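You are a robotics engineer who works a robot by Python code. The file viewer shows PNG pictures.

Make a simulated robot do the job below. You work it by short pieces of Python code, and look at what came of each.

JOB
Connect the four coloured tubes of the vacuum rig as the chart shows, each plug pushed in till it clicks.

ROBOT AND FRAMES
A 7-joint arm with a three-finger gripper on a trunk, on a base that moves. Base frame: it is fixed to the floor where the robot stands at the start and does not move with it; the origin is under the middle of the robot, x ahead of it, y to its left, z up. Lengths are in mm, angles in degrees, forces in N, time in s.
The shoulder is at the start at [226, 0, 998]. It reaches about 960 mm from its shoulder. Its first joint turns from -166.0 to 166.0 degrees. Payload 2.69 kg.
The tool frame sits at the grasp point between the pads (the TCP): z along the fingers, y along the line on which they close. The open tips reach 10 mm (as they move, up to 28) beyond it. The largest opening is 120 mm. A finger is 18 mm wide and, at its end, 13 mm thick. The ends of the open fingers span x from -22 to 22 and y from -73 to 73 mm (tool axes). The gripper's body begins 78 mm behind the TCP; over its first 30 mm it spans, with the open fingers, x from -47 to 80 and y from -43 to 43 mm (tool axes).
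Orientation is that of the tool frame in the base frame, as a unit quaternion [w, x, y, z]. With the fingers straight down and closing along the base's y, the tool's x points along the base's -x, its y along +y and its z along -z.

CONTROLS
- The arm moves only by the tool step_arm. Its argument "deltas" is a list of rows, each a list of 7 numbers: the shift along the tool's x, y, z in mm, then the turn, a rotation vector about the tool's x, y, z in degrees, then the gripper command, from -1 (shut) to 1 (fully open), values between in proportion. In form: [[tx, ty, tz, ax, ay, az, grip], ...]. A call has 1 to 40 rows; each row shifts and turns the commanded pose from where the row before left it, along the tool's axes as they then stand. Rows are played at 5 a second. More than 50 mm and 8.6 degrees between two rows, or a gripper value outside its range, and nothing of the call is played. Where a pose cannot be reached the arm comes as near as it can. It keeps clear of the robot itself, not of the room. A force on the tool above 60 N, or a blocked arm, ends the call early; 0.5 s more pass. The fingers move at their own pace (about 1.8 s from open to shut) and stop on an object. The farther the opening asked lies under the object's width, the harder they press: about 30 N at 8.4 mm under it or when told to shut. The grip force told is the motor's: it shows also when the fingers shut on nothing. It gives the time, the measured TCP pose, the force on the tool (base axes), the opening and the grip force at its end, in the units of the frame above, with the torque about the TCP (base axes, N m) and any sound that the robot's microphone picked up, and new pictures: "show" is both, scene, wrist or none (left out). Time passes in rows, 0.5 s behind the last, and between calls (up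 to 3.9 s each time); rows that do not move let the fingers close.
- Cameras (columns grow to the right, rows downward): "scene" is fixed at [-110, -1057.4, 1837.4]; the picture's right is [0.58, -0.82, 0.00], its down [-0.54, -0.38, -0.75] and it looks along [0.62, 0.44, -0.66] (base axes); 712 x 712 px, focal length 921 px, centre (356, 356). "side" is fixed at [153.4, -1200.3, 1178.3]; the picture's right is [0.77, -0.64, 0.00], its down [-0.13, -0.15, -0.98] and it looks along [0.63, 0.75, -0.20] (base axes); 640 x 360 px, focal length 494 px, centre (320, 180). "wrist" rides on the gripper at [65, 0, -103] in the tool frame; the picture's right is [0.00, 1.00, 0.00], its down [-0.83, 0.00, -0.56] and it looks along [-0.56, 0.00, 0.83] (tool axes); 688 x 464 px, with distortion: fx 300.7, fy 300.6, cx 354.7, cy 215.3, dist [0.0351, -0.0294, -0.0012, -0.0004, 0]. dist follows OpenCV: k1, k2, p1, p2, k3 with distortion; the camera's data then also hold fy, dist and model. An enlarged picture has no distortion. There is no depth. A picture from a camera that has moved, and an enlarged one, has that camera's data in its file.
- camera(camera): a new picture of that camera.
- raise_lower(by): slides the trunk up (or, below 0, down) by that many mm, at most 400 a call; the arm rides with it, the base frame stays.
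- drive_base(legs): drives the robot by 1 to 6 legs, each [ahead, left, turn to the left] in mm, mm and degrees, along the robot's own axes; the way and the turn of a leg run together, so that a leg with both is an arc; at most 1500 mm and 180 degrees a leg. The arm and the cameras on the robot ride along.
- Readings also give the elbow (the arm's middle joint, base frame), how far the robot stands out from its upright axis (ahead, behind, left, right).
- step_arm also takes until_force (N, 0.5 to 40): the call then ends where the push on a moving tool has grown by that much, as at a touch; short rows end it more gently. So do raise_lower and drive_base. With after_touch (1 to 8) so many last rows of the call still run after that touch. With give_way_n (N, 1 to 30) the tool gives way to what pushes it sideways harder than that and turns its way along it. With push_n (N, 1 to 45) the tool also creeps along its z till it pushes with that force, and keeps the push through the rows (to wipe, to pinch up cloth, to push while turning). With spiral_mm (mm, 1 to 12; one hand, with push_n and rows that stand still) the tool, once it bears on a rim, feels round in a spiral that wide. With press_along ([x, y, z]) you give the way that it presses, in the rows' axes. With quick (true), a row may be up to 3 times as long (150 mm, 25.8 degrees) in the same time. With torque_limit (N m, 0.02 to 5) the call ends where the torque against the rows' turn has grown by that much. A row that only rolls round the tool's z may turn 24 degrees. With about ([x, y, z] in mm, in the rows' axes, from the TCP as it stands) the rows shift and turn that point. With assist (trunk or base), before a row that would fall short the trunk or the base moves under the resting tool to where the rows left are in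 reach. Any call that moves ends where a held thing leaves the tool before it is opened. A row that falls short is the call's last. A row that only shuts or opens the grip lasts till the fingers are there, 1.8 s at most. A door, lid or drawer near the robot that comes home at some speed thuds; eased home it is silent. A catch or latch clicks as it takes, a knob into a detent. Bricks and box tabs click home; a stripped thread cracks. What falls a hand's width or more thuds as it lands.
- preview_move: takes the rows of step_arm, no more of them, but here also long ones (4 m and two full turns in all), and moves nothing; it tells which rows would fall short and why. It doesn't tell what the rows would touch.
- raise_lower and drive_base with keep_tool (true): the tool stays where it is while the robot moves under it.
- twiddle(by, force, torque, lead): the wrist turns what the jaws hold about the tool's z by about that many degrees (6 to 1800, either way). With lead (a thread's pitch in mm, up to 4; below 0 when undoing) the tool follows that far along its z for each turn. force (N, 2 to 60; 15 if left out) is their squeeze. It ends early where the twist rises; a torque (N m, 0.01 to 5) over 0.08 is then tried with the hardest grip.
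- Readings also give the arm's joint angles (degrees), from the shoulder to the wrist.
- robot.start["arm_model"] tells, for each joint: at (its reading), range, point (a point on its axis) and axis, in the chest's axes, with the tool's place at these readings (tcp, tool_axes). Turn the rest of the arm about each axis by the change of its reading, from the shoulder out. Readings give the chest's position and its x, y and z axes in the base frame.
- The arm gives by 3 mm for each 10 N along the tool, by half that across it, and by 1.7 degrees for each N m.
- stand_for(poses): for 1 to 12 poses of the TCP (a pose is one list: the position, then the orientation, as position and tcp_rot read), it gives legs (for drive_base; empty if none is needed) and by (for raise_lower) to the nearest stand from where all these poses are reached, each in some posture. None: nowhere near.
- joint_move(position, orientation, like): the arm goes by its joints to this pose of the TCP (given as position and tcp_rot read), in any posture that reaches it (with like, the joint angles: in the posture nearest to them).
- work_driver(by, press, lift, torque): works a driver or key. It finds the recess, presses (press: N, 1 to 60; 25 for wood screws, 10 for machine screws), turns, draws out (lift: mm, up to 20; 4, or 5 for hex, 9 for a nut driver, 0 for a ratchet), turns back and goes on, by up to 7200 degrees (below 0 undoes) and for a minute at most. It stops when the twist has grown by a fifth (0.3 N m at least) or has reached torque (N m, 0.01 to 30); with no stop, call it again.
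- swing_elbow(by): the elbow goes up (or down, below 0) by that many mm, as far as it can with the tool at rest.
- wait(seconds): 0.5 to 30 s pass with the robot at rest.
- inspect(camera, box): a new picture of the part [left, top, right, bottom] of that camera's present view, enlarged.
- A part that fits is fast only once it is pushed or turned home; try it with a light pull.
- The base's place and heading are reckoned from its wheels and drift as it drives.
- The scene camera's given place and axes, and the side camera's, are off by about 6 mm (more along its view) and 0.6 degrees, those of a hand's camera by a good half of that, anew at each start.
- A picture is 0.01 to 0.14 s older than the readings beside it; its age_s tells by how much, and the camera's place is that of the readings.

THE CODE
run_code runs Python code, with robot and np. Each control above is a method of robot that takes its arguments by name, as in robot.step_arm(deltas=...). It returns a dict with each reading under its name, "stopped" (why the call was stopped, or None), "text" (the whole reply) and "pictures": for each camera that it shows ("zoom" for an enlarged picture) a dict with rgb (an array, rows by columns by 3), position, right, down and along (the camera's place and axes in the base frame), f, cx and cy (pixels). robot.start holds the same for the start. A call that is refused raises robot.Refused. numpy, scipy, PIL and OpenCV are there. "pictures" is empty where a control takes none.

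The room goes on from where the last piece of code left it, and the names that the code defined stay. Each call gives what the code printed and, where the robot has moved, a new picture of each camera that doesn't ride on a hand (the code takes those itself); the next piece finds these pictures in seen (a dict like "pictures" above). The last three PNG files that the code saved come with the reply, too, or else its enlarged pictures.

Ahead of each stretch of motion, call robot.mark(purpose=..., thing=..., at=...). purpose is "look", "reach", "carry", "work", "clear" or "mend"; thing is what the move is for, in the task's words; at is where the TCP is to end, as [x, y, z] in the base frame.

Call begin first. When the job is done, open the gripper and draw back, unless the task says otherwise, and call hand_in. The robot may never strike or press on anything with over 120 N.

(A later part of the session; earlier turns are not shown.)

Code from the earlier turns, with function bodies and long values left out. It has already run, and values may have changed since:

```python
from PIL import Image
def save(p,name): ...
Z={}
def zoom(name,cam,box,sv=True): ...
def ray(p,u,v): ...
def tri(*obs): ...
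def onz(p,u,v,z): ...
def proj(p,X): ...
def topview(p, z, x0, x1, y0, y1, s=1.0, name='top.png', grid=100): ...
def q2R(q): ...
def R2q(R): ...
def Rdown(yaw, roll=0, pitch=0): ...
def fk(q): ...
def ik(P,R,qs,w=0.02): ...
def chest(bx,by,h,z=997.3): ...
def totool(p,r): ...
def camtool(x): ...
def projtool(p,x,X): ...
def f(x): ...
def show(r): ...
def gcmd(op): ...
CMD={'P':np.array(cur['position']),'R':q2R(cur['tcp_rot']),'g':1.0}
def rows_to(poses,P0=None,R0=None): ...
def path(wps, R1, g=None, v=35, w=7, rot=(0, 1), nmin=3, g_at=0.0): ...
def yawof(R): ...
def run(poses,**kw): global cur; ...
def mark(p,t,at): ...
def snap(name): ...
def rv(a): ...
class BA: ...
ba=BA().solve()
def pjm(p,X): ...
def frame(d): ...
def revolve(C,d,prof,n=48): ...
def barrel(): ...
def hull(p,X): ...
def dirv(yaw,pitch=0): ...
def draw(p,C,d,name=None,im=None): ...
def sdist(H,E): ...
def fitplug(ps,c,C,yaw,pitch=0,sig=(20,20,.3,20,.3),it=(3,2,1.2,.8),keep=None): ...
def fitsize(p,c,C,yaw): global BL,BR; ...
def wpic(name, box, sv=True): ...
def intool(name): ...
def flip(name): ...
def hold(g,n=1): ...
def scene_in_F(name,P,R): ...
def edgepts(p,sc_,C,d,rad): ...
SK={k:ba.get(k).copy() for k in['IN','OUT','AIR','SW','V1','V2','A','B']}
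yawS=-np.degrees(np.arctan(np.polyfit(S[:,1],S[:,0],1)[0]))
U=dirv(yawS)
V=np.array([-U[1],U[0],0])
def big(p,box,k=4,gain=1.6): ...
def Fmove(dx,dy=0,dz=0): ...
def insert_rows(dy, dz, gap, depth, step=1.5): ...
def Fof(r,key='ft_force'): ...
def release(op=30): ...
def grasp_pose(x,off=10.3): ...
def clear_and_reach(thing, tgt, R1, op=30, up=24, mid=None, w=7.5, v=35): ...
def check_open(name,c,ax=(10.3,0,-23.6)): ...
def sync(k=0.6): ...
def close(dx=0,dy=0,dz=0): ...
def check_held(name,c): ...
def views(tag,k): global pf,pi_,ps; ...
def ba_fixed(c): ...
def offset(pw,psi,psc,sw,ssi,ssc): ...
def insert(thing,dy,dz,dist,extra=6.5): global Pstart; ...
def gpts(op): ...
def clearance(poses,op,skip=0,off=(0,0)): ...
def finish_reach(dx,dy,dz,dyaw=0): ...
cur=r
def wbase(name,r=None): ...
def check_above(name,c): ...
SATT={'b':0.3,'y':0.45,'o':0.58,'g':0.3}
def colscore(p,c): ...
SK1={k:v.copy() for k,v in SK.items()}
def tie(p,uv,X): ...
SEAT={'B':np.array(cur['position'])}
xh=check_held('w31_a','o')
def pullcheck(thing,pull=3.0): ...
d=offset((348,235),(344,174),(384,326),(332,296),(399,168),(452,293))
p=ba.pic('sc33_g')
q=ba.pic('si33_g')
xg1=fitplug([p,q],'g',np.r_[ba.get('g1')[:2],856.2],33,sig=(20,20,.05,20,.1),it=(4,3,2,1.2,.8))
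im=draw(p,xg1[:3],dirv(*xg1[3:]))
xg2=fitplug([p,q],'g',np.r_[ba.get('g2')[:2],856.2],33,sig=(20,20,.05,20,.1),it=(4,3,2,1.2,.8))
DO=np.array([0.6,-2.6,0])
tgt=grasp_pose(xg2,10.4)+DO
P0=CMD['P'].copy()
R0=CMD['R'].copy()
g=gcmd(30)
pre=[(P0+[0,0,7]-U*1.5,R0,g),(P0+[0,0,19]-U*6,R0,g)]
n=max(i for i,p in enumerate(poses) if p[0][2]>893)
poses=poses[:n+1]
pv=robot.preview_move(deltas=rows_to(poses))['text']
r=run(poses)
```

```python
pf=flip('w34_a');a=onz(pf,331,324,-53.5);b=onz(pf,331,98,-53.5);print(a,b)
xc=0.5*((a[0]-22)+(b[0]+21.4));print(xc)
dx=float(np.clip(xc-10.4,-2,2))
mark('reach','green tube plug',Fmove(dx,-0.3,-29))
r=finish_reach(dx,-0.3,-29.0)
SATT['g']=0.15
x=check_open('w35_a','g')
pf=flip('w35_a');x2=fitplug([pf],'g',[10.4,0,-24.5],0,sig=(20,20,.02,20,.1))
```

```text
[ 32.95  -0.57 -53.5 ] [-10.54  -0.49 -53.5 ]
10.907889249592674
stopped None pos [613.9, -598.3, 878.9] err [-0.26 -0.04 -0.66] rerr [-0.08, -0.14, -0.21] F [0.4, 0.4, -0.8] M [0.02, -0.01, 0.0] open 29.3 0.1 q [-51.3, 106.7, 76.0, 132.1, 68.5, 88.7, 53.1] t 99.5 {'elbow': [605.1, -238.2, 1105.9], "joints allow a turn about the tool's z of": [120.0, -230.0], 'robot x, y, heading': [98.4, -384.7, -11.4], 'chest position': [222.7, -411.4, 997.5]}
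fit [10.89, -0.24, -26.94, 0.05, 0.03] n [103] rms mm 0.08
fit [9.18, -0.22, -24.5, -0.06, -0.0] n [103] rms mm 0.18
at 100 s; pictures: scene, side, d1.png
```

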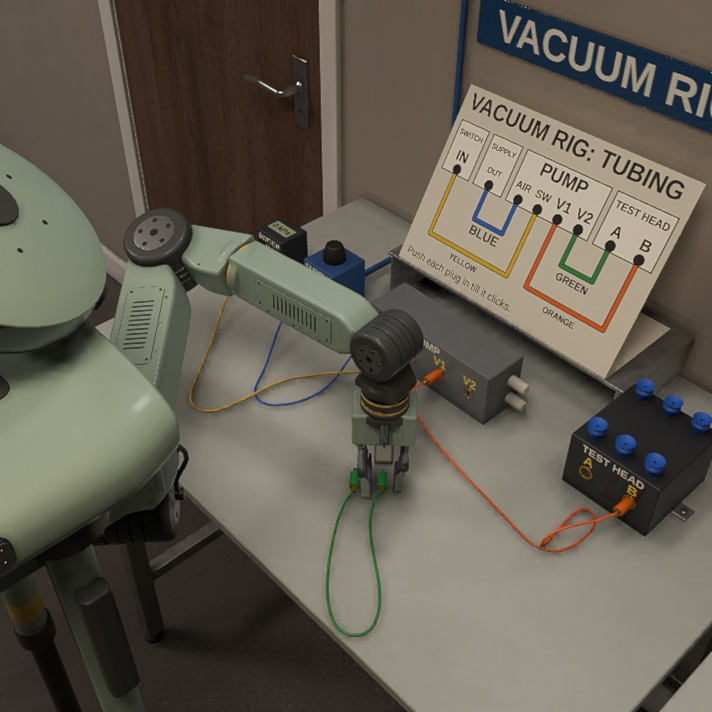

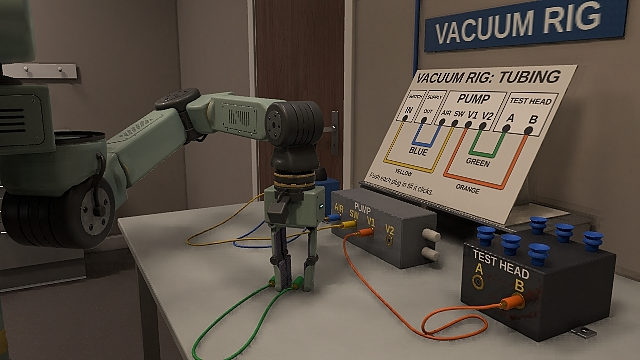

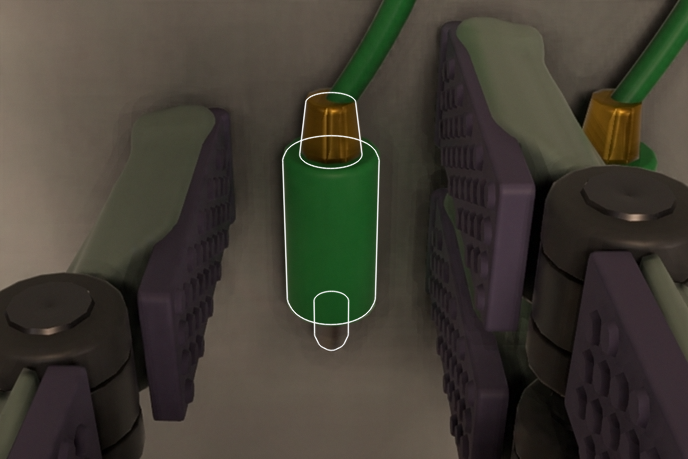

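```python
zoom('si35_f','side',[264,266,318,296]);zoom('sc35_f','scene',[345,455,405,515])
P_,R_=np.array(cur['position']),q2R(cur['tcp_rot'])
ps=scene_in_F('sc35_f',P_,R_);pi_=scene_in_F('si35_f',P_,R_)
for X in([-9,-14.65,-27.5],[9,-14.65,-27.5],[-21.7,14.65,-27.5],[-12,0,-24.5]):print(X,pjm(pi_,X),pjm(ps,X),pjm(pf,X))
```

```text
si35_f (360, 640, 3) 5861.3 663.7 -1017.0
sc35_f (712, 712, 3) 10926.9 130.5 -1174.8
[-9, -14.65, -27.5] [480.07 299.98] [591.45 457.43] [228.88 107.77]
[9, -14.65, -27.5] [522.86 247.39] [593.18 340.69] [235.95 218.03]
[-21.7, 14.65, -27.5] [240.72 311.78] [339.27 531.96] [441.83  20.97]
[-12, 0, -24.5] [368.94 274.86] [467.02 455.81] [332.44  97.01]
at 100 s; pictures: si35_f.png, sc35_f.png
```

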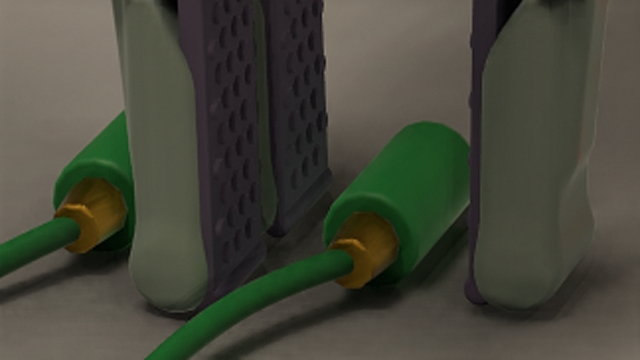

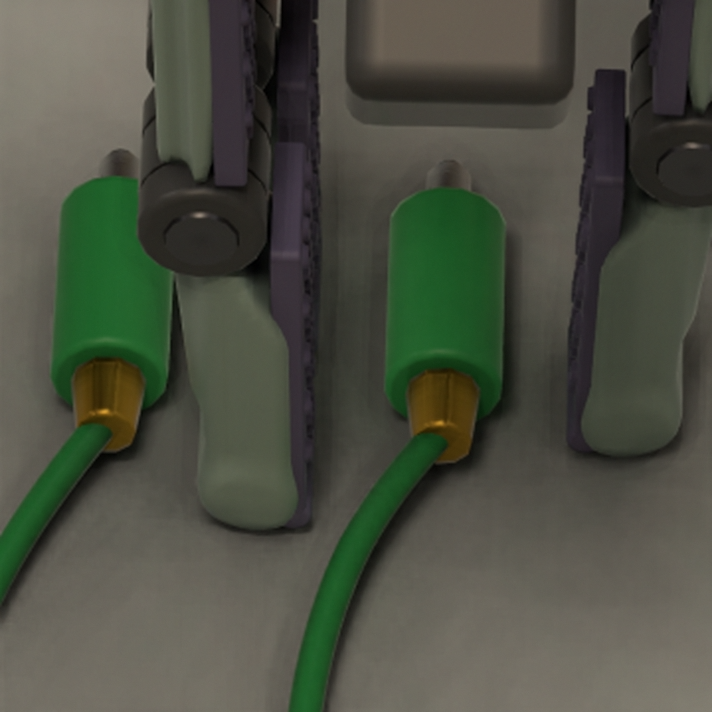

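```python
r=close(-1.5,0);SATT['g']=0.25;xh=check_held('w36_a','g')
assert 12.5<r['opening']<15.2 and r['grip_force']>25 and 9.5<xh[0]<12.8
sync(0.5)
SK['A']=SK1['A'];tgt=SEAT['B']+(SK1['A']-SK1['B'])-U*20;tgt[2]=917.6
P0=CMD['P'].copy()
poses=path([P0+[0,0,70],tgt-U*70+[0,0,55],tgt-U*25+[0,0,12],tgt],Rdown(yawS+0.3),rot=(0.1,0.8),w=7,v=30)
clearance(poses,14,off=(DO@U,DO@V));pv=robot.preview_move(deltas=rows_to(poses))['text'];print(pv);assert 'every row' in pv
mark('carry','green tube plug to TEST HEAD A',tgt)
r=run(poses);views('37','A')
```

```text
stopped None pos [611.8, -598.5, 879.5] err [-1.1   0.58 -0.06] rerr [-0.08, -0.14, -0.21] F [0.0, 0.5, -0.4] M [0.0, 0.03, -0.01] open 13.9 26.0 q [-51.2, 106.8, 75.9, 132.2, 68.4, 88.7, 52.8] t 100.4 {'elbow': [607.4, -238.3, 1108.6], "joints allow a turn about the tool's z of": [120.0, -230.0], 'robot x, y, heading': [98.4, -384.7, -11.4], 'chest position': [222.7, -411.4, 997.5]}
fit [11.15, 0.01, -24.31, -0.42, 0.0] n [103] rms mm 0.11
[ 718.9 -470.1  892.8   33.1] (136.8, 'pump')
[ 723.3 -479.9  907.1   32.6] (136.1, 'pump')
[ 730.8 -495.8  919.7   27.9] (134.5, 'pump')
[ 740.6 -515.6  929.9   22.6] (136.4, 'pump')
[ 752.3 -538.   937.7   16.9] (141.3, 'cups')
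[ 765.5 -561.6  943.1   10.9] (118.9, 'cups')
[ 780.  -585.4  946.2    4.9] (100.3, 'cups')
[ 795.5 -608.2  946.7   -1.1] (87.7, 'cups')
[ 811.8 -628.8  944.6   -6.8] (76.6, 'cups')
[ 828.6 -645.9  939.9  -11. ] (63.4, 'cups')
[ 845.2 -657.6  932.6  -11. ] (47.5, 'cups')
[ 860.2 -663.   924.3  -11. ] (32.7, 'head')
[ 872.1 -663.8  917.6  -11. ] (20.8, 'head')
every row is in reach
stopped None pos [726.3, -822.2, 916.9] err [ 1.01 -0.53 -0.7 ] rerr [-0.08, 0.35, -0.03] F [-0.4, -0.1, -1.0] M [-0.04, -0.03, 0.02] open 13.9 29.9 q [-10.4, 104.9, 83.4, 83.2, 75.5, 98.0, 105.2] t 103.4 {'elbow': [664.9, -471.4, 1091.2], "joints allow a turn about the tool's z of": [60.0, -280.0], 'robot x, y, heading': [98.4, -384.7, -11.4], 'chest position': [222.7, -411.4, 997.6]}
si37_f (360, 640, 3) 4945.5 -1170.0 -864.0
sc37_f (712, 712, 3) 10926.9 -2277.2 -1107.2
at 103 s; pictures: scene, side, v_w.png, v_si.png, v_sc.png
```

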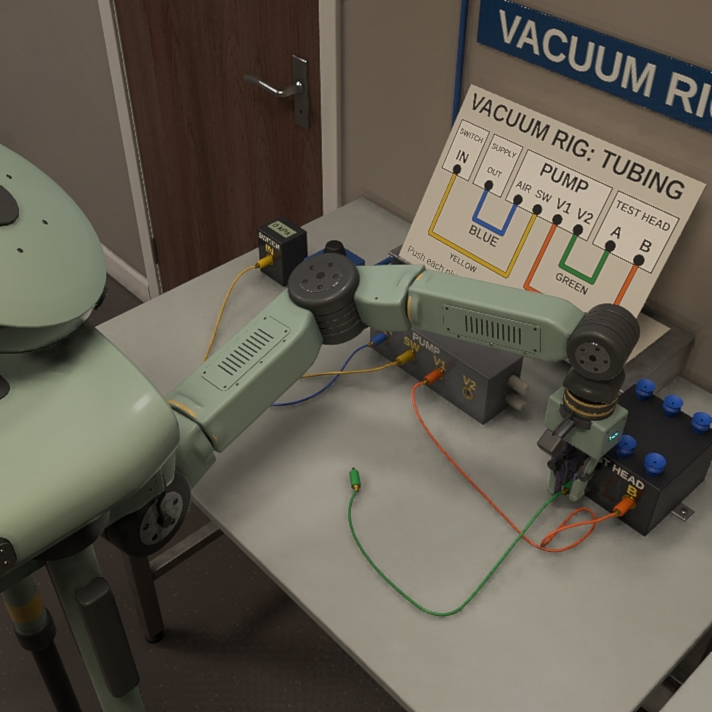

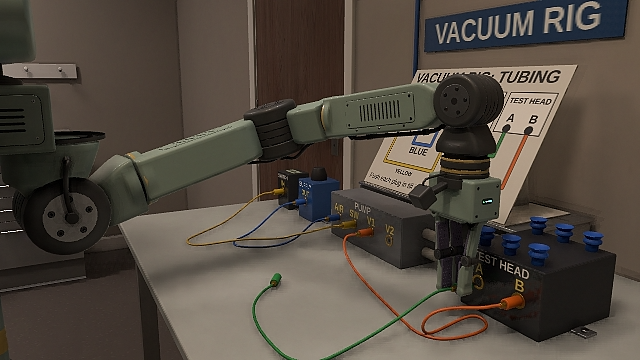

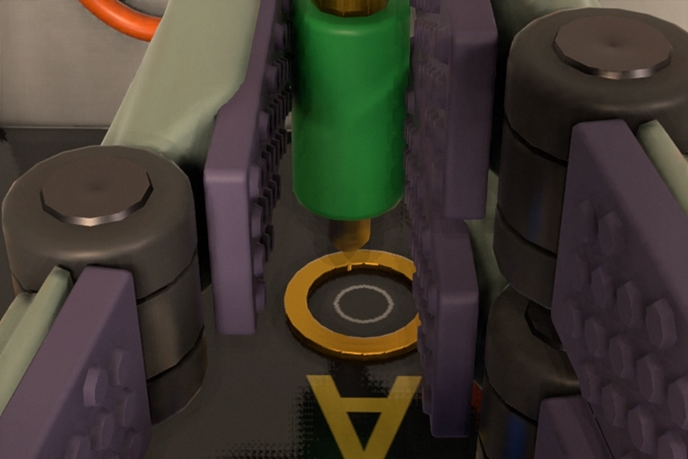

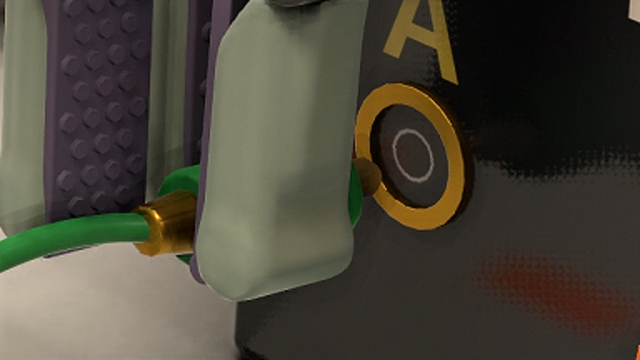

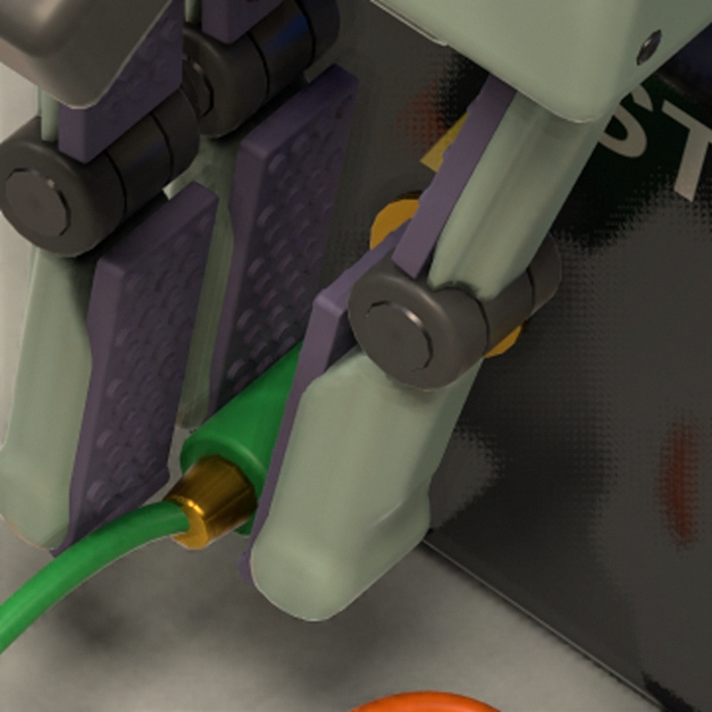

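```python
Xp=onz(pf,350,235,-24.2);print(Xp,tie(pi_,(363,177),Xp))
d=offset((350,235),(363,177),None,(364,303),(413,156),None)
assert 9<d[0]<17 and abs(d[1])<4 and abs(d[2])<2.5
r=insert('green tube plug into TEST HEAD A',d[1],d[2],d[0])
if r.get('heard') and not r['stopped']: pullcheck('green tube plug in TEST HEAD A')
wpic('w38_a',[285,150,415,300])
zoom('sc38_g','scene',[322,448,387,513],sv=False);zoom('si38_g','side',[248,265,302,295],sv=False)
p=ba.pic('sc38_g');q=ba.pic('si38_g')
xg1=fitplug([p,q],'g',xg1[:3],42,sig=(20,20,.05,20,.1),it=(5,4,3,2,1.2,.8));draw(p,xg1[:3],dirv(*xg1[3:]),'d1.png')
```

```text
[ 31.26  -0.03 -24.2 ] [ 1.51 -2.1  -0.81]
pin (array([ 31.26,  -0.03, -24.2 ]), [0.0, 0.0]) sock (array([ 42.69,   1.72, -24.05]), [0.2, 0.2]) d [11.43  1.75  0.15]
stopped None pos [744.5, -823.9, 918.5] err [-4.81  0.65  0.75] rerr [0.09, 0.91, -0.26] F [-13.9, 4.6, -0.8] M [0.13, 0.31, 0.05] open 13.9 29.7 q [-9.1, 104.6, 84.2, 78.3, 75.9, 98.8, 109.0] t 106.1 {'elbow': [666.7, -476.4, 1092.8], "joints allow a turn about the tool's z of": [60.0, -290.0], 'robot x, y, heading': [98.3, -384.7, -11.4], 'chest position': [222.0, -411.2, 998.3], 'heard': 'snap'}
F [-14.53   1.79  -0.8 ] went [18.18  1.9   1.6 ] heard snap
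stopped None pos [744.2, -823.7, 918.1] err [ 1.76 -0.49  0.35] rerr [-0.23, 0.02, -0.03] F [4.1, -3.6, -1.8] M [-0.09, -0.04, -0.09] open 13.9 30.4 q [-9.7, 104.7, 84.0, 79.6, 76.4, 98.1, 108.2] t 107.2 {'mean force': [2.76, -2.62, -0.5], 'elbow': [668.2, -475.4, 1093.0], "joints allow a turn about the tool's z of": [60.0, -280.0], 'robot x, y, heading': [98.5, -384.7, -11.4], 'chest position': [223.1, -410.9, 998.6]}
F [ 3.22 -2.03 -0.5 ] moved [-0.33  0.14 -0.4 ] heard None
sc38_g (712, 712, 3) 10086.4 372.4 -1007.8
si38_g (360, 640, 3) 5861.3 853.3 -1005.2
fit [600.27, -557.61, 855.58, 47.43, 0.01] n [103, 80] rms mm 0.1
at 107 s; pictures: scene, side, w38_a.png, d1.png
```

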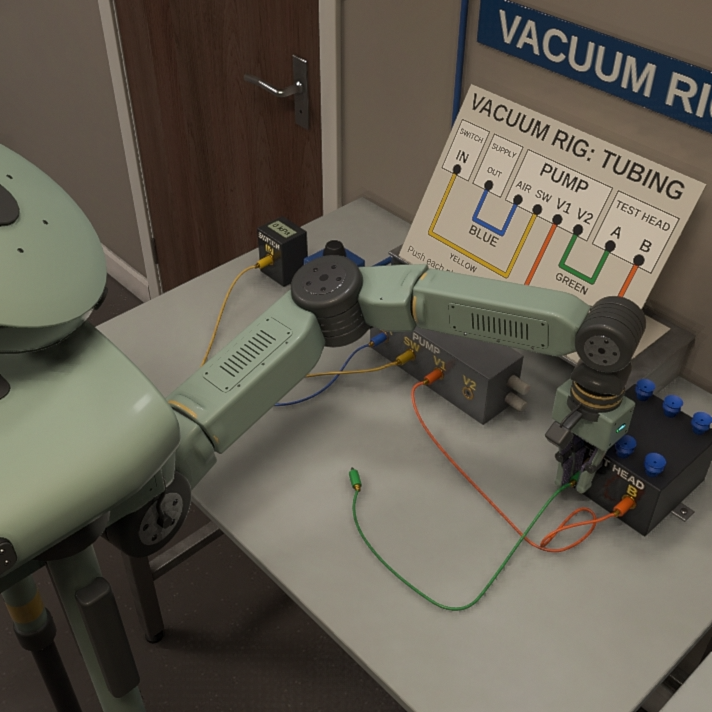

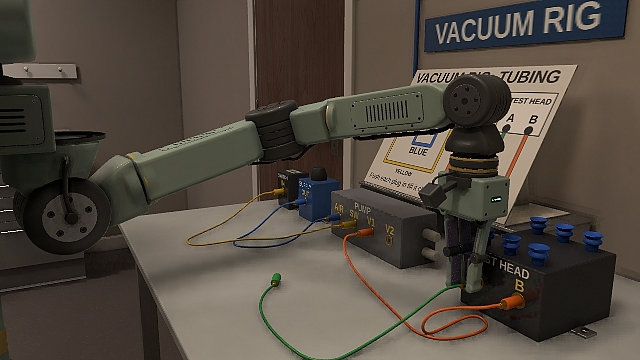

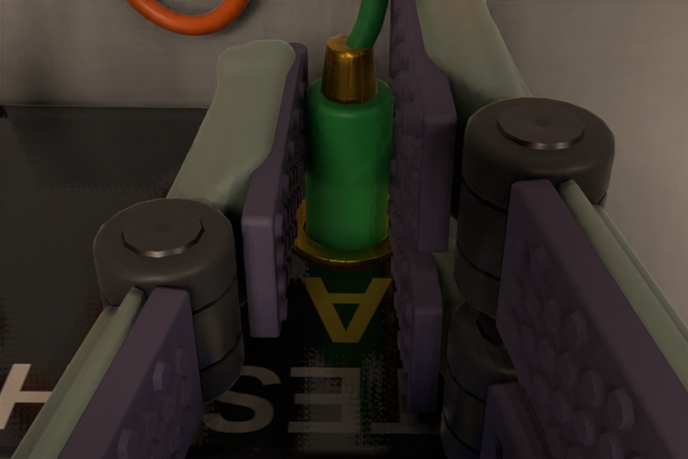

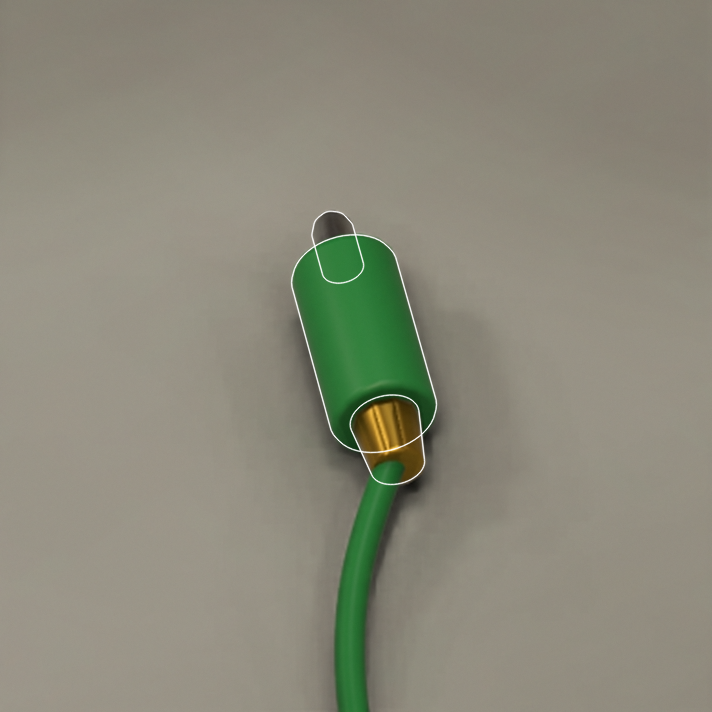

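```python
release(30);sync(0.4)
tgt=grasp_pose(xg1,10.4)+[-0.4,-2.8,0];tgt[2]=879.5
P0=CMD['P'].copy();R0=CMD['R'].copy();g=gcmd(30)
pre=[(P0+[0,0,7]-U*1.5,R0,g),(P0+[0,0,19]-U*6,R0,g)];CMD['P']=pre[-1][0]
poses=pre+path([P0+[0,0,55]-U*45,tgt+[0,0,85],tgt+[0,0,75],tgt],Rdown(47.4),g=g,rot=(0.08,0.8),w=7.5,v=35);CMD['P']=P0
poses=poses[:-1]+[((poses[-2][0]*.3+poses[-1][0]*.7),poses[-1][1],g),poses[-1]]
clearance(poses,30,off=(DO@U,DO@V));pv=robot.preview_move(deltas=rows_to(poses))['text'];print(pv);assert 'every row' in pv
mark('reach','second green tube plug',tgt)
r=run(poses)
wpic('w39_a',[280,130,430,270]);pf=flip('w39_a');SATT['g']=0.15
x=fitplug([pf],'g',[10.4,0,-24.0],0,sig=(20,20,.02,20,.1),it=(4,2,1.2,.8));draw(pf,x[:3],dirv(*x[3:]),'d1.png')
zoom('si39_f','side',[248,265,302,295])
```

```text
stopped None pos [744.4, -823.6, 918.1] err [ 1.96 -0.39  0.35] rerr [-0.24, -0.09, -0.15] F [0.0, -0.4, -0.7] M [0.03, -0.01, 0.0] open 29.5 0.0 q [-9.7, 104.7, 84.0, 79.6, 76.5, 98.1, 108.3] t 108.4 {'mean force': [0.04, -0.21, 0.34], 'elbow': [668.2, -475.4, 1093.0], "joints allow a turn about the tool's z of": [60.0, -280.0], 'robot x, y, heading': [98.4, -384.7, -11.4], 'chest position': [222.9, -410.7, 998.6]}
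[ 888.5 -662.   924.9  -11. ] (4.4, 'head')
[ 884.  -662.   936.9  -11. ] (10.6, 'head')
[ 872.3 -657.5  944.7  -11. ] (22.3, 'head')
[ 857.6 -646.1  950.5   -9.5] (37.4, 'head')
[ 841.1 -630.2  954.8   -4.1] (58.0, 'head')
[ 823.4 -610.9  957.8    2.1] (76.0, 'cups')
[ 804.8 -589.3  959.7    8.8] (89.7, 'cups')
[ 785.7 -565.9  960.4   15.8] (112.5, 'cups')
[ 766.6 -541.6  959.9   23. ] (141.2, 'cups')
[ 747.9 -517.1  958.    30.3] (143.9, 'pump')
[ 730.  -493.1  954.    37.3] (151.5, 'pump')
[ 713.7 -470.8  946.8   44. ] (162.3, 'pump')
[ 700.5 -452.3  933.8   47.4] (169.1, 'pump')
[ 694.  -443.1  913.8   47.4] (168.4, 'pump')
[ 692.6 -441.2  894.4   47.4] (165.3, 'pump')
[ 692.6 -441.1  884.    47.4] (163.8, 'pump')
[ 692.6 -441.   879.5   47.4] (163.4, 'pump')
every row is in reach
stopped None pos [591.5, -568.2, 880.3] err [-1.33 -0.13  0.8 ] rerr [-0.03, 0.36, 0.14] F [0.7, 0.2, -0.3] M [0.01, 0.0, 0.01] open 29.5 0.0 q [-58.0, 107.6, 73.8, 137.5, 66.0, 87.4, 39.6] t 112.3 {'elbow': [580.3, -206.8, 1117.0], "joints allow a turn about the tool's z of": [140.0, -220.0], 'robot x, y, heading': [98.4, -384.7, -11.4], 'chest position': [222.4, -409.7, 998.9]}
fit [10.94, -1.53, -24.0, 0.57, -0.0] n [103] rms mm 0.24
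si39_f (360, 640, 3) 5861.3 853.3 -1005.2
at 112 s; pictures: scene, side, w39_a.png, d1.png, si39_f.png
```

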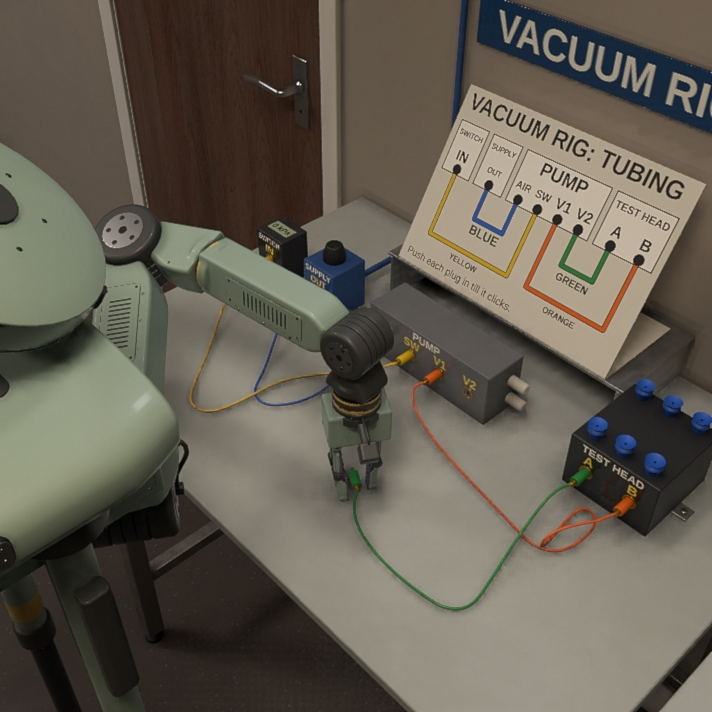

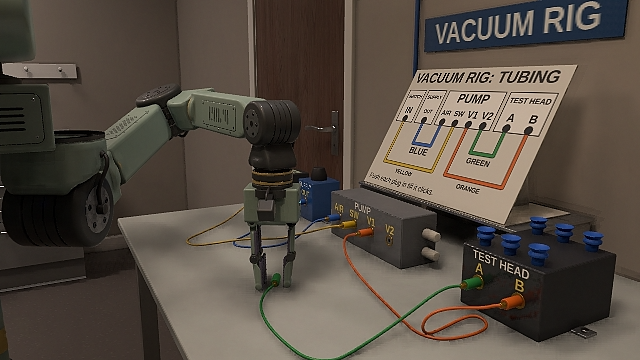

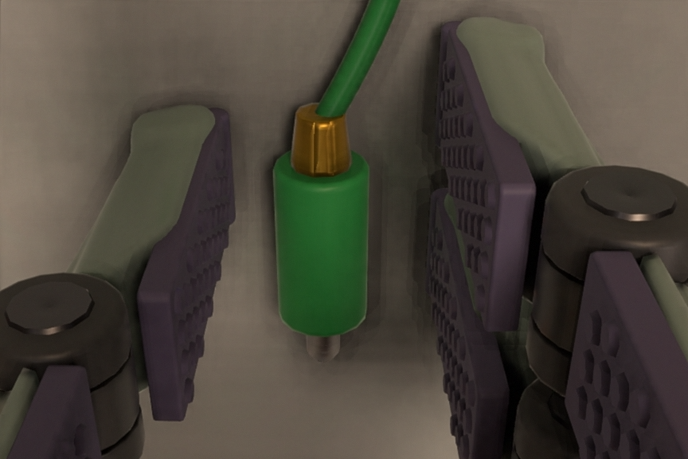

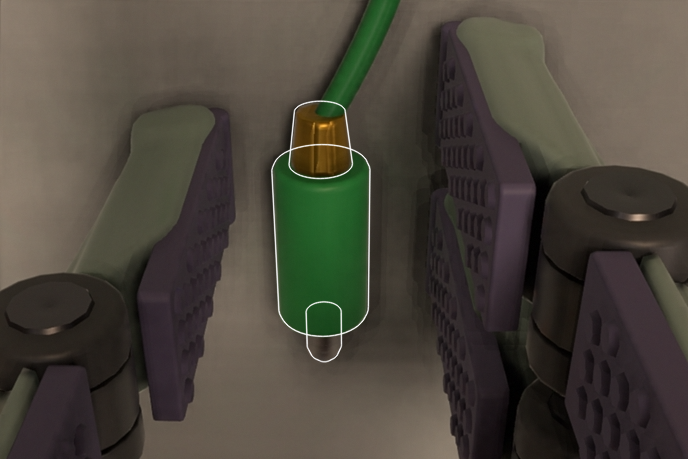

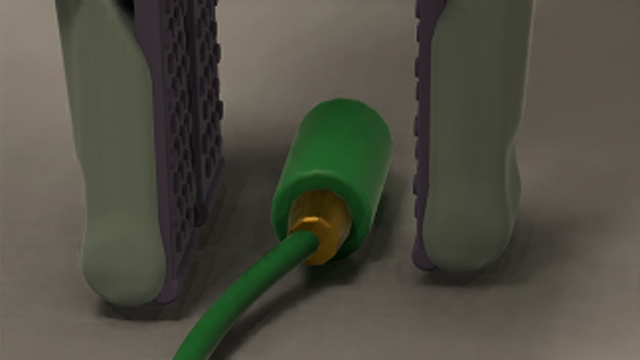

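```python
zoom('sc39_o','scene',[395,360,495,460],sv=False);zoom('si39_o','side',[320,222,420,292],sv=False)
def curve(p):
    m=colscore(p,'o')>0.5;ys,xs=np.nonzero(m);return np.stack([xs,ys],1)+.5,m
a=ba.pic('sc39_o');b=ba.pic('si39_o');A,ma=curve(a);Bp,mb=curve(b)
for row in range(260,712,50):
    xs=np.nonzero(ma[row])[0]
    if len(xs)==0:continue
    zs=np.arange(850,900,.5);X=np.array([onz(a,xs.mean()+.5,row+.5,z) for z in zs]);uv=pjm(b,X).astype(int)
    ok=[(0<=v<mb.shape[0] and 0<=u<mb.shape[1] and mb[v,u]) for u,v in uv]
    if any(ok):Y=X[ok].mean(0);print(np.array([Y@U,Y@V,Y[2]]),sum(ok))
r=close(0.9,-1.3);SATT['g']=0.25;xh=check_held('w40_a','g')
```

```text
sc39_o (712, 712, 3) 6556.1 -277.7 -28.5
si39_o (360, 640, 3) 2543.4 62.9 -216.0
[ 855.47 -387.69  885.5 ] 15
[ 849.71 -395.94  880.48] 25
[ 849.43 -401.9   870.24] 58
[ 843.91 -414.01  868.  ] 73
[ 835.68 -429.75  870.5 ] 83
[ 826.96 -446.93  874.75] 100
[ 822.13 -461.7   874.75] 100
[ 827.49 -468.92  861.75] 48
[ 825.59 -482.58  859.  ] 37
[ 823.21 -496.86  857.25] 30
stopped None pos [592.2, -568.3, 880.6] err [-2.2  -0.02  1.1 ] rerr [-0.03, 0.36, 0.14] F [-0.6, -0.2, 0.4] M [0.0, 0.0, -0.02] open 14.1 29.6 q [-57.9, 107.6, 74.0, 137.3, 66.2, 87.4, 39.8] t 113.4 {'elbow': [578.0, -206.2, 1116.4], "joints allow a turn about the tool's z of": [140.0, -220.0], 'robot x, y, heading': [98.4, -384.7, -11.4], 'chest position': [222.5, -409.7, 998.9]}
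fit [11.16, 0.15, -24.32, 0.17, 0.0] n [99] rms mm 0.2
at 113 s; pictures: scene, side, d1.png
```

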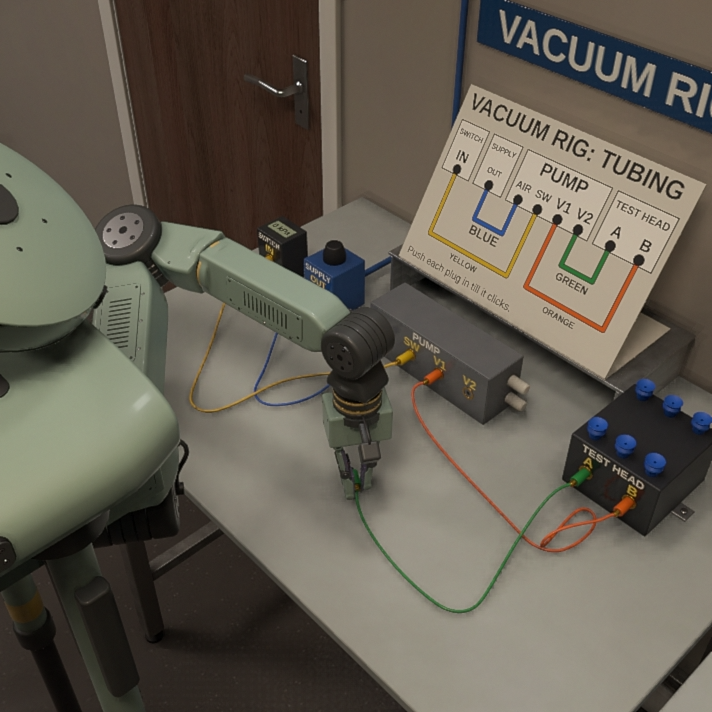

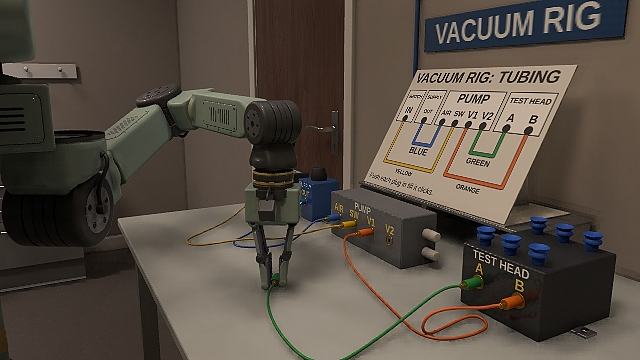

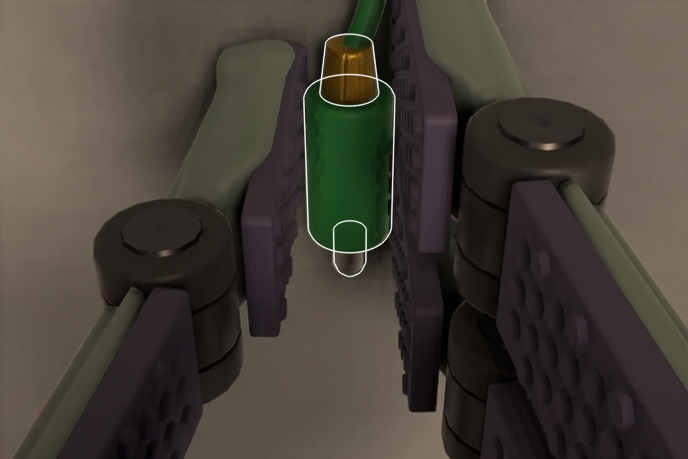

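```python
assert 12.5<cur['opening']<15.2 and cur['grip_force']>25
sync(0.5)
tgt=SEAT['V1']+(SK1['V2']-SK1['V1'])-U*20;tgt[2]=917.6
P0=CMD['P'].copy()
poses=path([P0+[0,0,70],tgt-U*60+[0,0,40],tgt-U*22+[0,0,10],tgt],Rdown(yawS+0.2),rot=(0.1,0.85),w=7,v=28)
clearance(poses,14,off=(DO@U,DO@V));pv=robot.preview_move(deltas=rows_to(poses))['text'];print(pv);assert 'every row' in pv
mark('carry','green tube plug to PUMP V2',tgt)
r=run(poses);views('41','V2')
```

```text
[ 693.9 -441.2  889.2   47.5] (163.0, 'pump')
[ 697.5 -441.4  900.6   47.5] (161.5, 'pump')
[ 705.3 -441.8  912.6   42.3] (155.7, 'pump')
[ 717.5 -442.4  923.2   36.4] (147.0, 'pump')
[ 733.  -443.2  931.4   29.9] (136.4, 'pump')
[ 750.7 -444.   937.    23.2] (124.8, 'pump')
[ 769.4 -444.8  940.1   16.2] (113.1, 'pump')
[ 788.4 -445.6  940.9    9.3] (101.8, 'pump')
[ 806.9 -446.3  939.6    2.5] (90.0, 'pump')
[ 824.3 -446.8  936.5   -3.9] (71.4, 'pump')
[ 839.9 -447.2  932.1   -9.8] (53.6, 'pump')
[ 853.2 -447.5  926.9  -11.1] (39.6, 'pump')
[ 864.  -447.6  921.7  -11.1] (28.8, 'pump')
[ 872.3 -447.6  917.6  -11.1] (20.5, 'pump')
every row is in reach
stopped None pos [768.3, -609.4, 918.6] err [0.5  0.28 1.  ] rerr [-0.09, 0.24, 0.3] F [-0.1, -0.3, 0.5] M [-0.01, 0.0, 0.0] open 14.1 30.4 q [-42.1, 103.0, 77.2, 101.9, 74.2, 99.6, 117.0] t 116.7 {'elbow': [637.3, -279.7, 1085.6], "joints allow a turn about the tool's z of": [50.0, -290.0], 'robot x, y, heading': [98.4, -384.7, -11.4], 'chest position': [222.1, -410.3, 996.7]}
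si41_f (360, 640, 3) 4945.5 -290.0 -439.0
sc41_f (712, 712, 3) 10926.9 -878.1 -149.5
at 117 s; pictures: scene, side, v_w.png, v_si.png, v_sc.png
```

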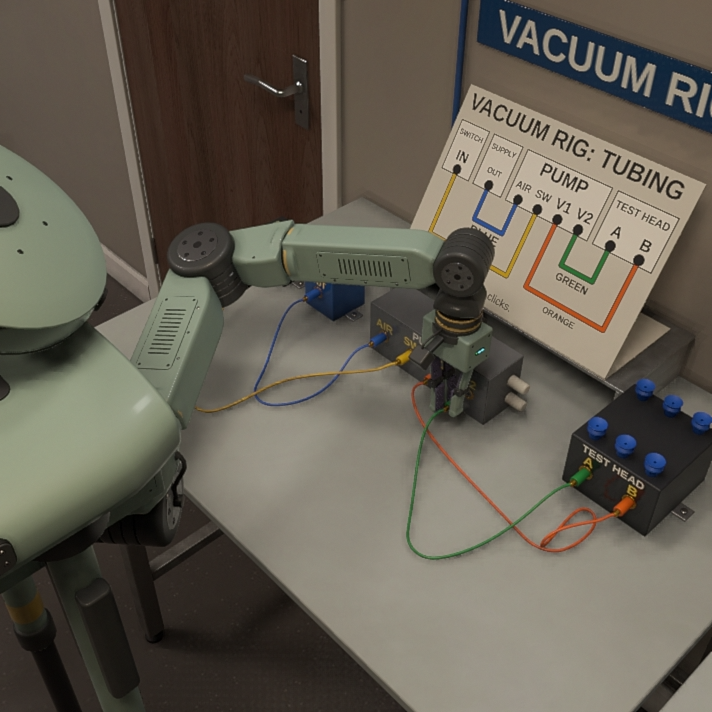

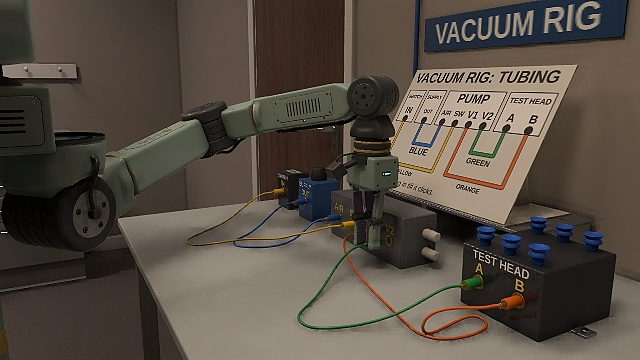

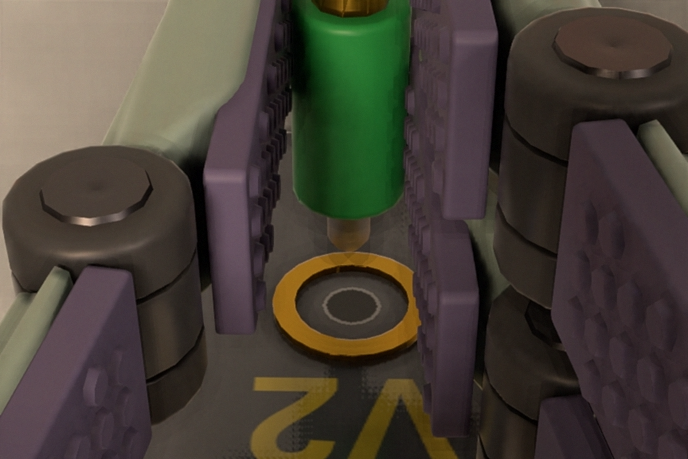

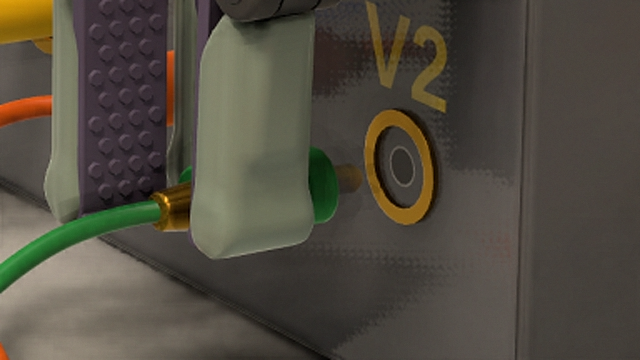

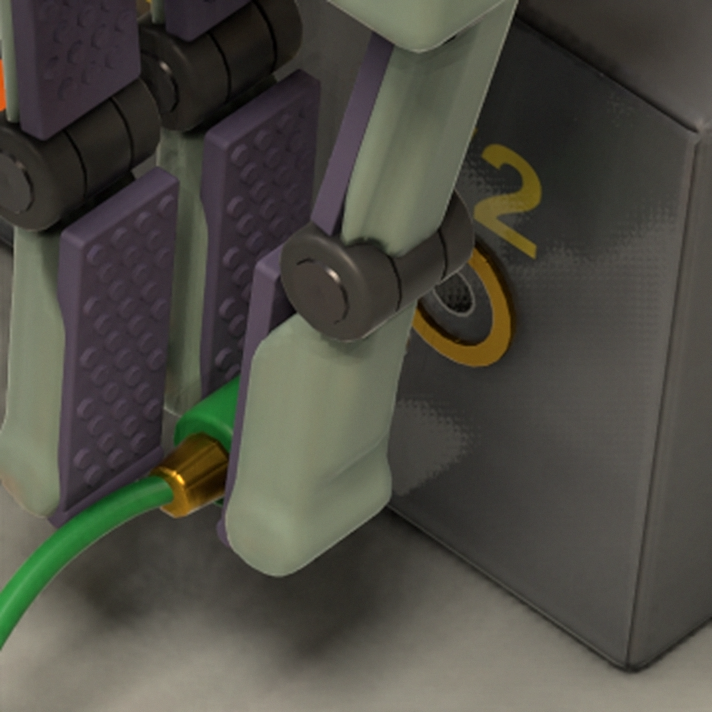

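```python
Xp=onz(pf,349,233,-24.3);print(Xp,tie(pi_,(346,179),Xp))
d=offset((349,233),(346,179),None,(352,306),(402,165),None)
assert 9<d[0]<17 and abs(d[1])<4 and abs(d[2])<2.5
r=insert('green tube plug into PUMP V2',d[1],d[2],d[0])
if r.get('heard') and not r['stopped']: pullcheck('green tube plug in PUMP V2')
wpic('w42_a',[285,150,415,300])
```

```text
[ 31.02  -0.15 -24.3 ] [ 1.86 -1.17  0.54]
pin (array([ 31.02,  -0.15, -24.3 ]), [0.0, 0.0]) sock (array([ 43.34,   0.11, -23.93]), [0.4, 0.4]) d [12.32  0.27  0.37]
stopped None pos [787.2, -613.5, 918.3] err [-5.21  0.73  0.33] rerr [0.2, 0.9, -0.5] F [-15.5, 4.3, 1.5] M [0.09, 0.23, 0.06] open 14.1 30.1 q [-40.0, 102.8, 78.3, 96.8, 74.8, 100.4, 120.6] t 119.3 {'elbow': [644.3, -295.7, 1084.5], "joints allow a turn about the tool's z of": [50.0, -300.0], 'robot x, y, heading': [98.3, -384.7, -11.4], 'chest position': [220.9, -410.5, 995.7], 'heard': 'snap'}
F [-16.04   1.18   1.5 ] went [19.34 -0.32 -0.3 ] heard snap
stopped None pos [787.4, -614.4, 917.6] err [ 1.9  -1.52 -0.37] rerr [-0.02, -0.23, -0.16] F [4.1, -0.8, 0.9] M [-0.04, -0.06, -0.04] open 14.1 29.8 q [-40.6, 102.9, 78.0, 98.2, 75.5, 99.6, 119.8] t 120.4 {'mean force': [4.28, -1.0, -0.53], 'elbow': [639.0, -287.9, 1085.8], "joints allow a turn about the tool's z of": [50.0, -300.0], 'robot x, y, heading': [98.5, -384.7, -11.4], 'chest position': [223.0, -409.7, 997.2]}
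F [ 4.39 -0.14 -0.53] moved [ 0.37 -0.84 -0.7 ] heard None
at 120 s; pictures: scene, side, w42_a.png
```

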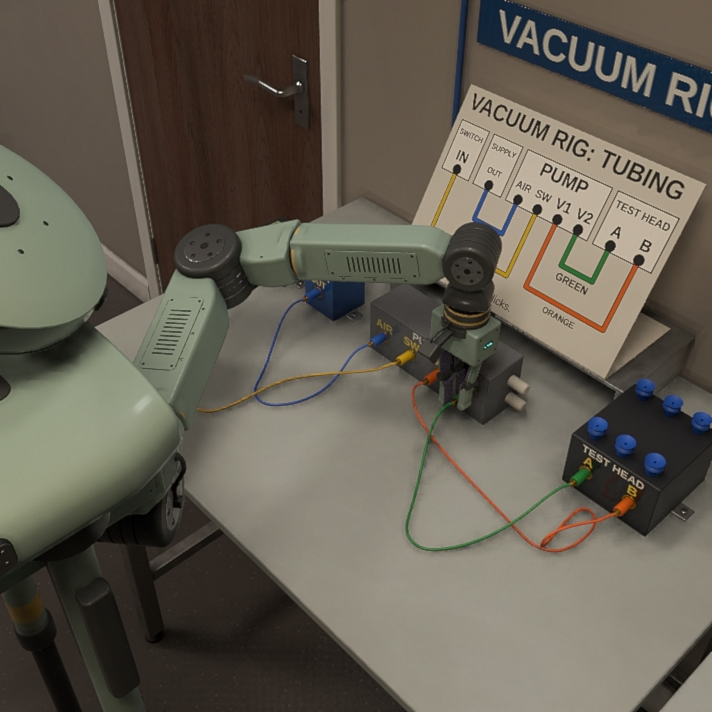

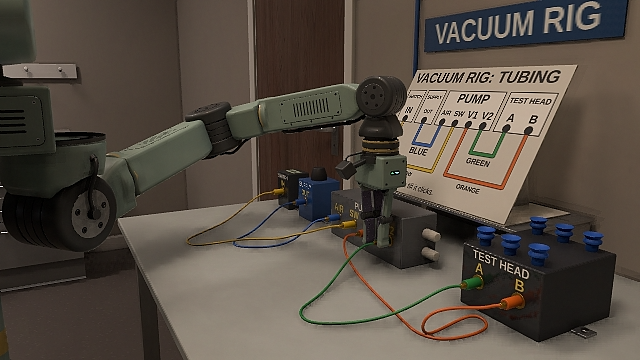

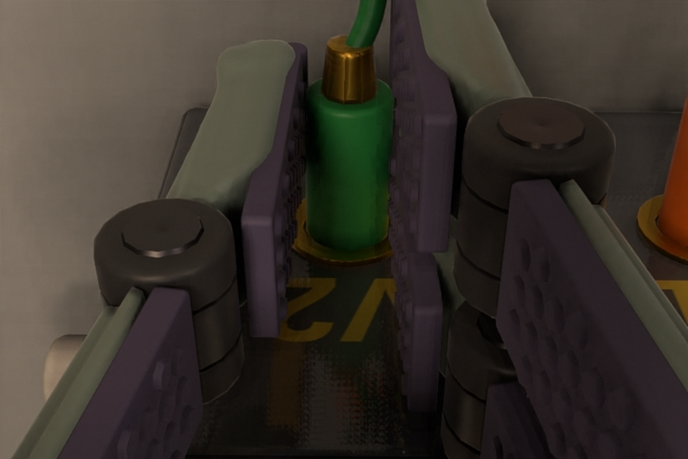

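```python
release(30);sync(0.4)
P0=CMD['P'].copy();R0=CMD['R'].copy();g=gcmd(30)
tgt=U*730+V*-500+[0,0,1030]
pre=[(P0+[0,0,7]-U*1.5,R0,g),(P0+[0,0,19]-U*6,R0,g)];CMD['P']=pre[-1][0]
poses=pre+path([P0+[0,0,80]-U*40,tgt],R0,g=1.0,v=28,g_at=0.25);CMD['P']=P0
pv=robot.preview_move(deltas=rows_to(poses))['text'];print(pv);assert 'every row' in pv
mark('clear','vacuum rig',tgt)
r=run(poses)
zoom('f1','side',[255,165,365,235],sv=False);zoom('f2','side',[315,195,425,257],sv=False);zoom('f3','side',[440,250,560,318],sv=False)
Image.fromarray(np.concatenate([Z[k]['rgb'] for k in('f1','f2','f3')],0)).save('final_side.png')
snap('wfinal');zoom('f4','scene',[240,220,500,480])
```

```text
stopped None pos [787.4, -614.4, 917.7] err [ 1.9  -1.52 -0.27] rerr [-0.02, -0.23, -0.16] F [-0.3, -0.8, -0.1] M [0.03, 0.02, -0.01] open 29.6 0.1 q [-40.6, 102.9, 78.0, 98.2, 75.5, 99.6, 119.8] t 121.6 {'mean force': [0.34, -0.06, 0.16], 'elbow': [639.0, -287.9, 1085.8], "joints allow a turn about the tool's z of": [50.0, -300.0], 'robot x, y, heading': [98.4, -384.7, -11.4], 'chest position': [222.7, -409.6, 997.3]}
every row is in reach
stopped None pos [617.1, -633.4, 1031.5] err [-0.91 -0.18  1.5 ] rerr [0.11, -0.03, 0.02] F [0.3, 0.3, -0.1] M [-0.01, 0.03, 0.01] open 119.9 0.1 q [-42.8, 113.8, 60.3, 114.2, 55.0, 104.3, 97.5] t 124.3 {'elbow': [610.2, -287.0, 1159.2], "joints allow a turn about the tool's z of": [80.0, -270.0], 'robot x, y, heading': [98.4, -384.7, -11.4], 'chest position': [222.7, -409.6, 997.2]}
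f1 (360, 640, 3) 2543.4 371.4 77.1
f2 (360, 640, 3) 2871.6 29.7 -87.1
f3 (360, 640, 3) 2618.2 -632.9 -370.6
f4 (712, 712, 3) 2521.6 317.7 372.4
at 124 s; pictures: scene, side, final_side.png, wfinal.png, f4.png
```

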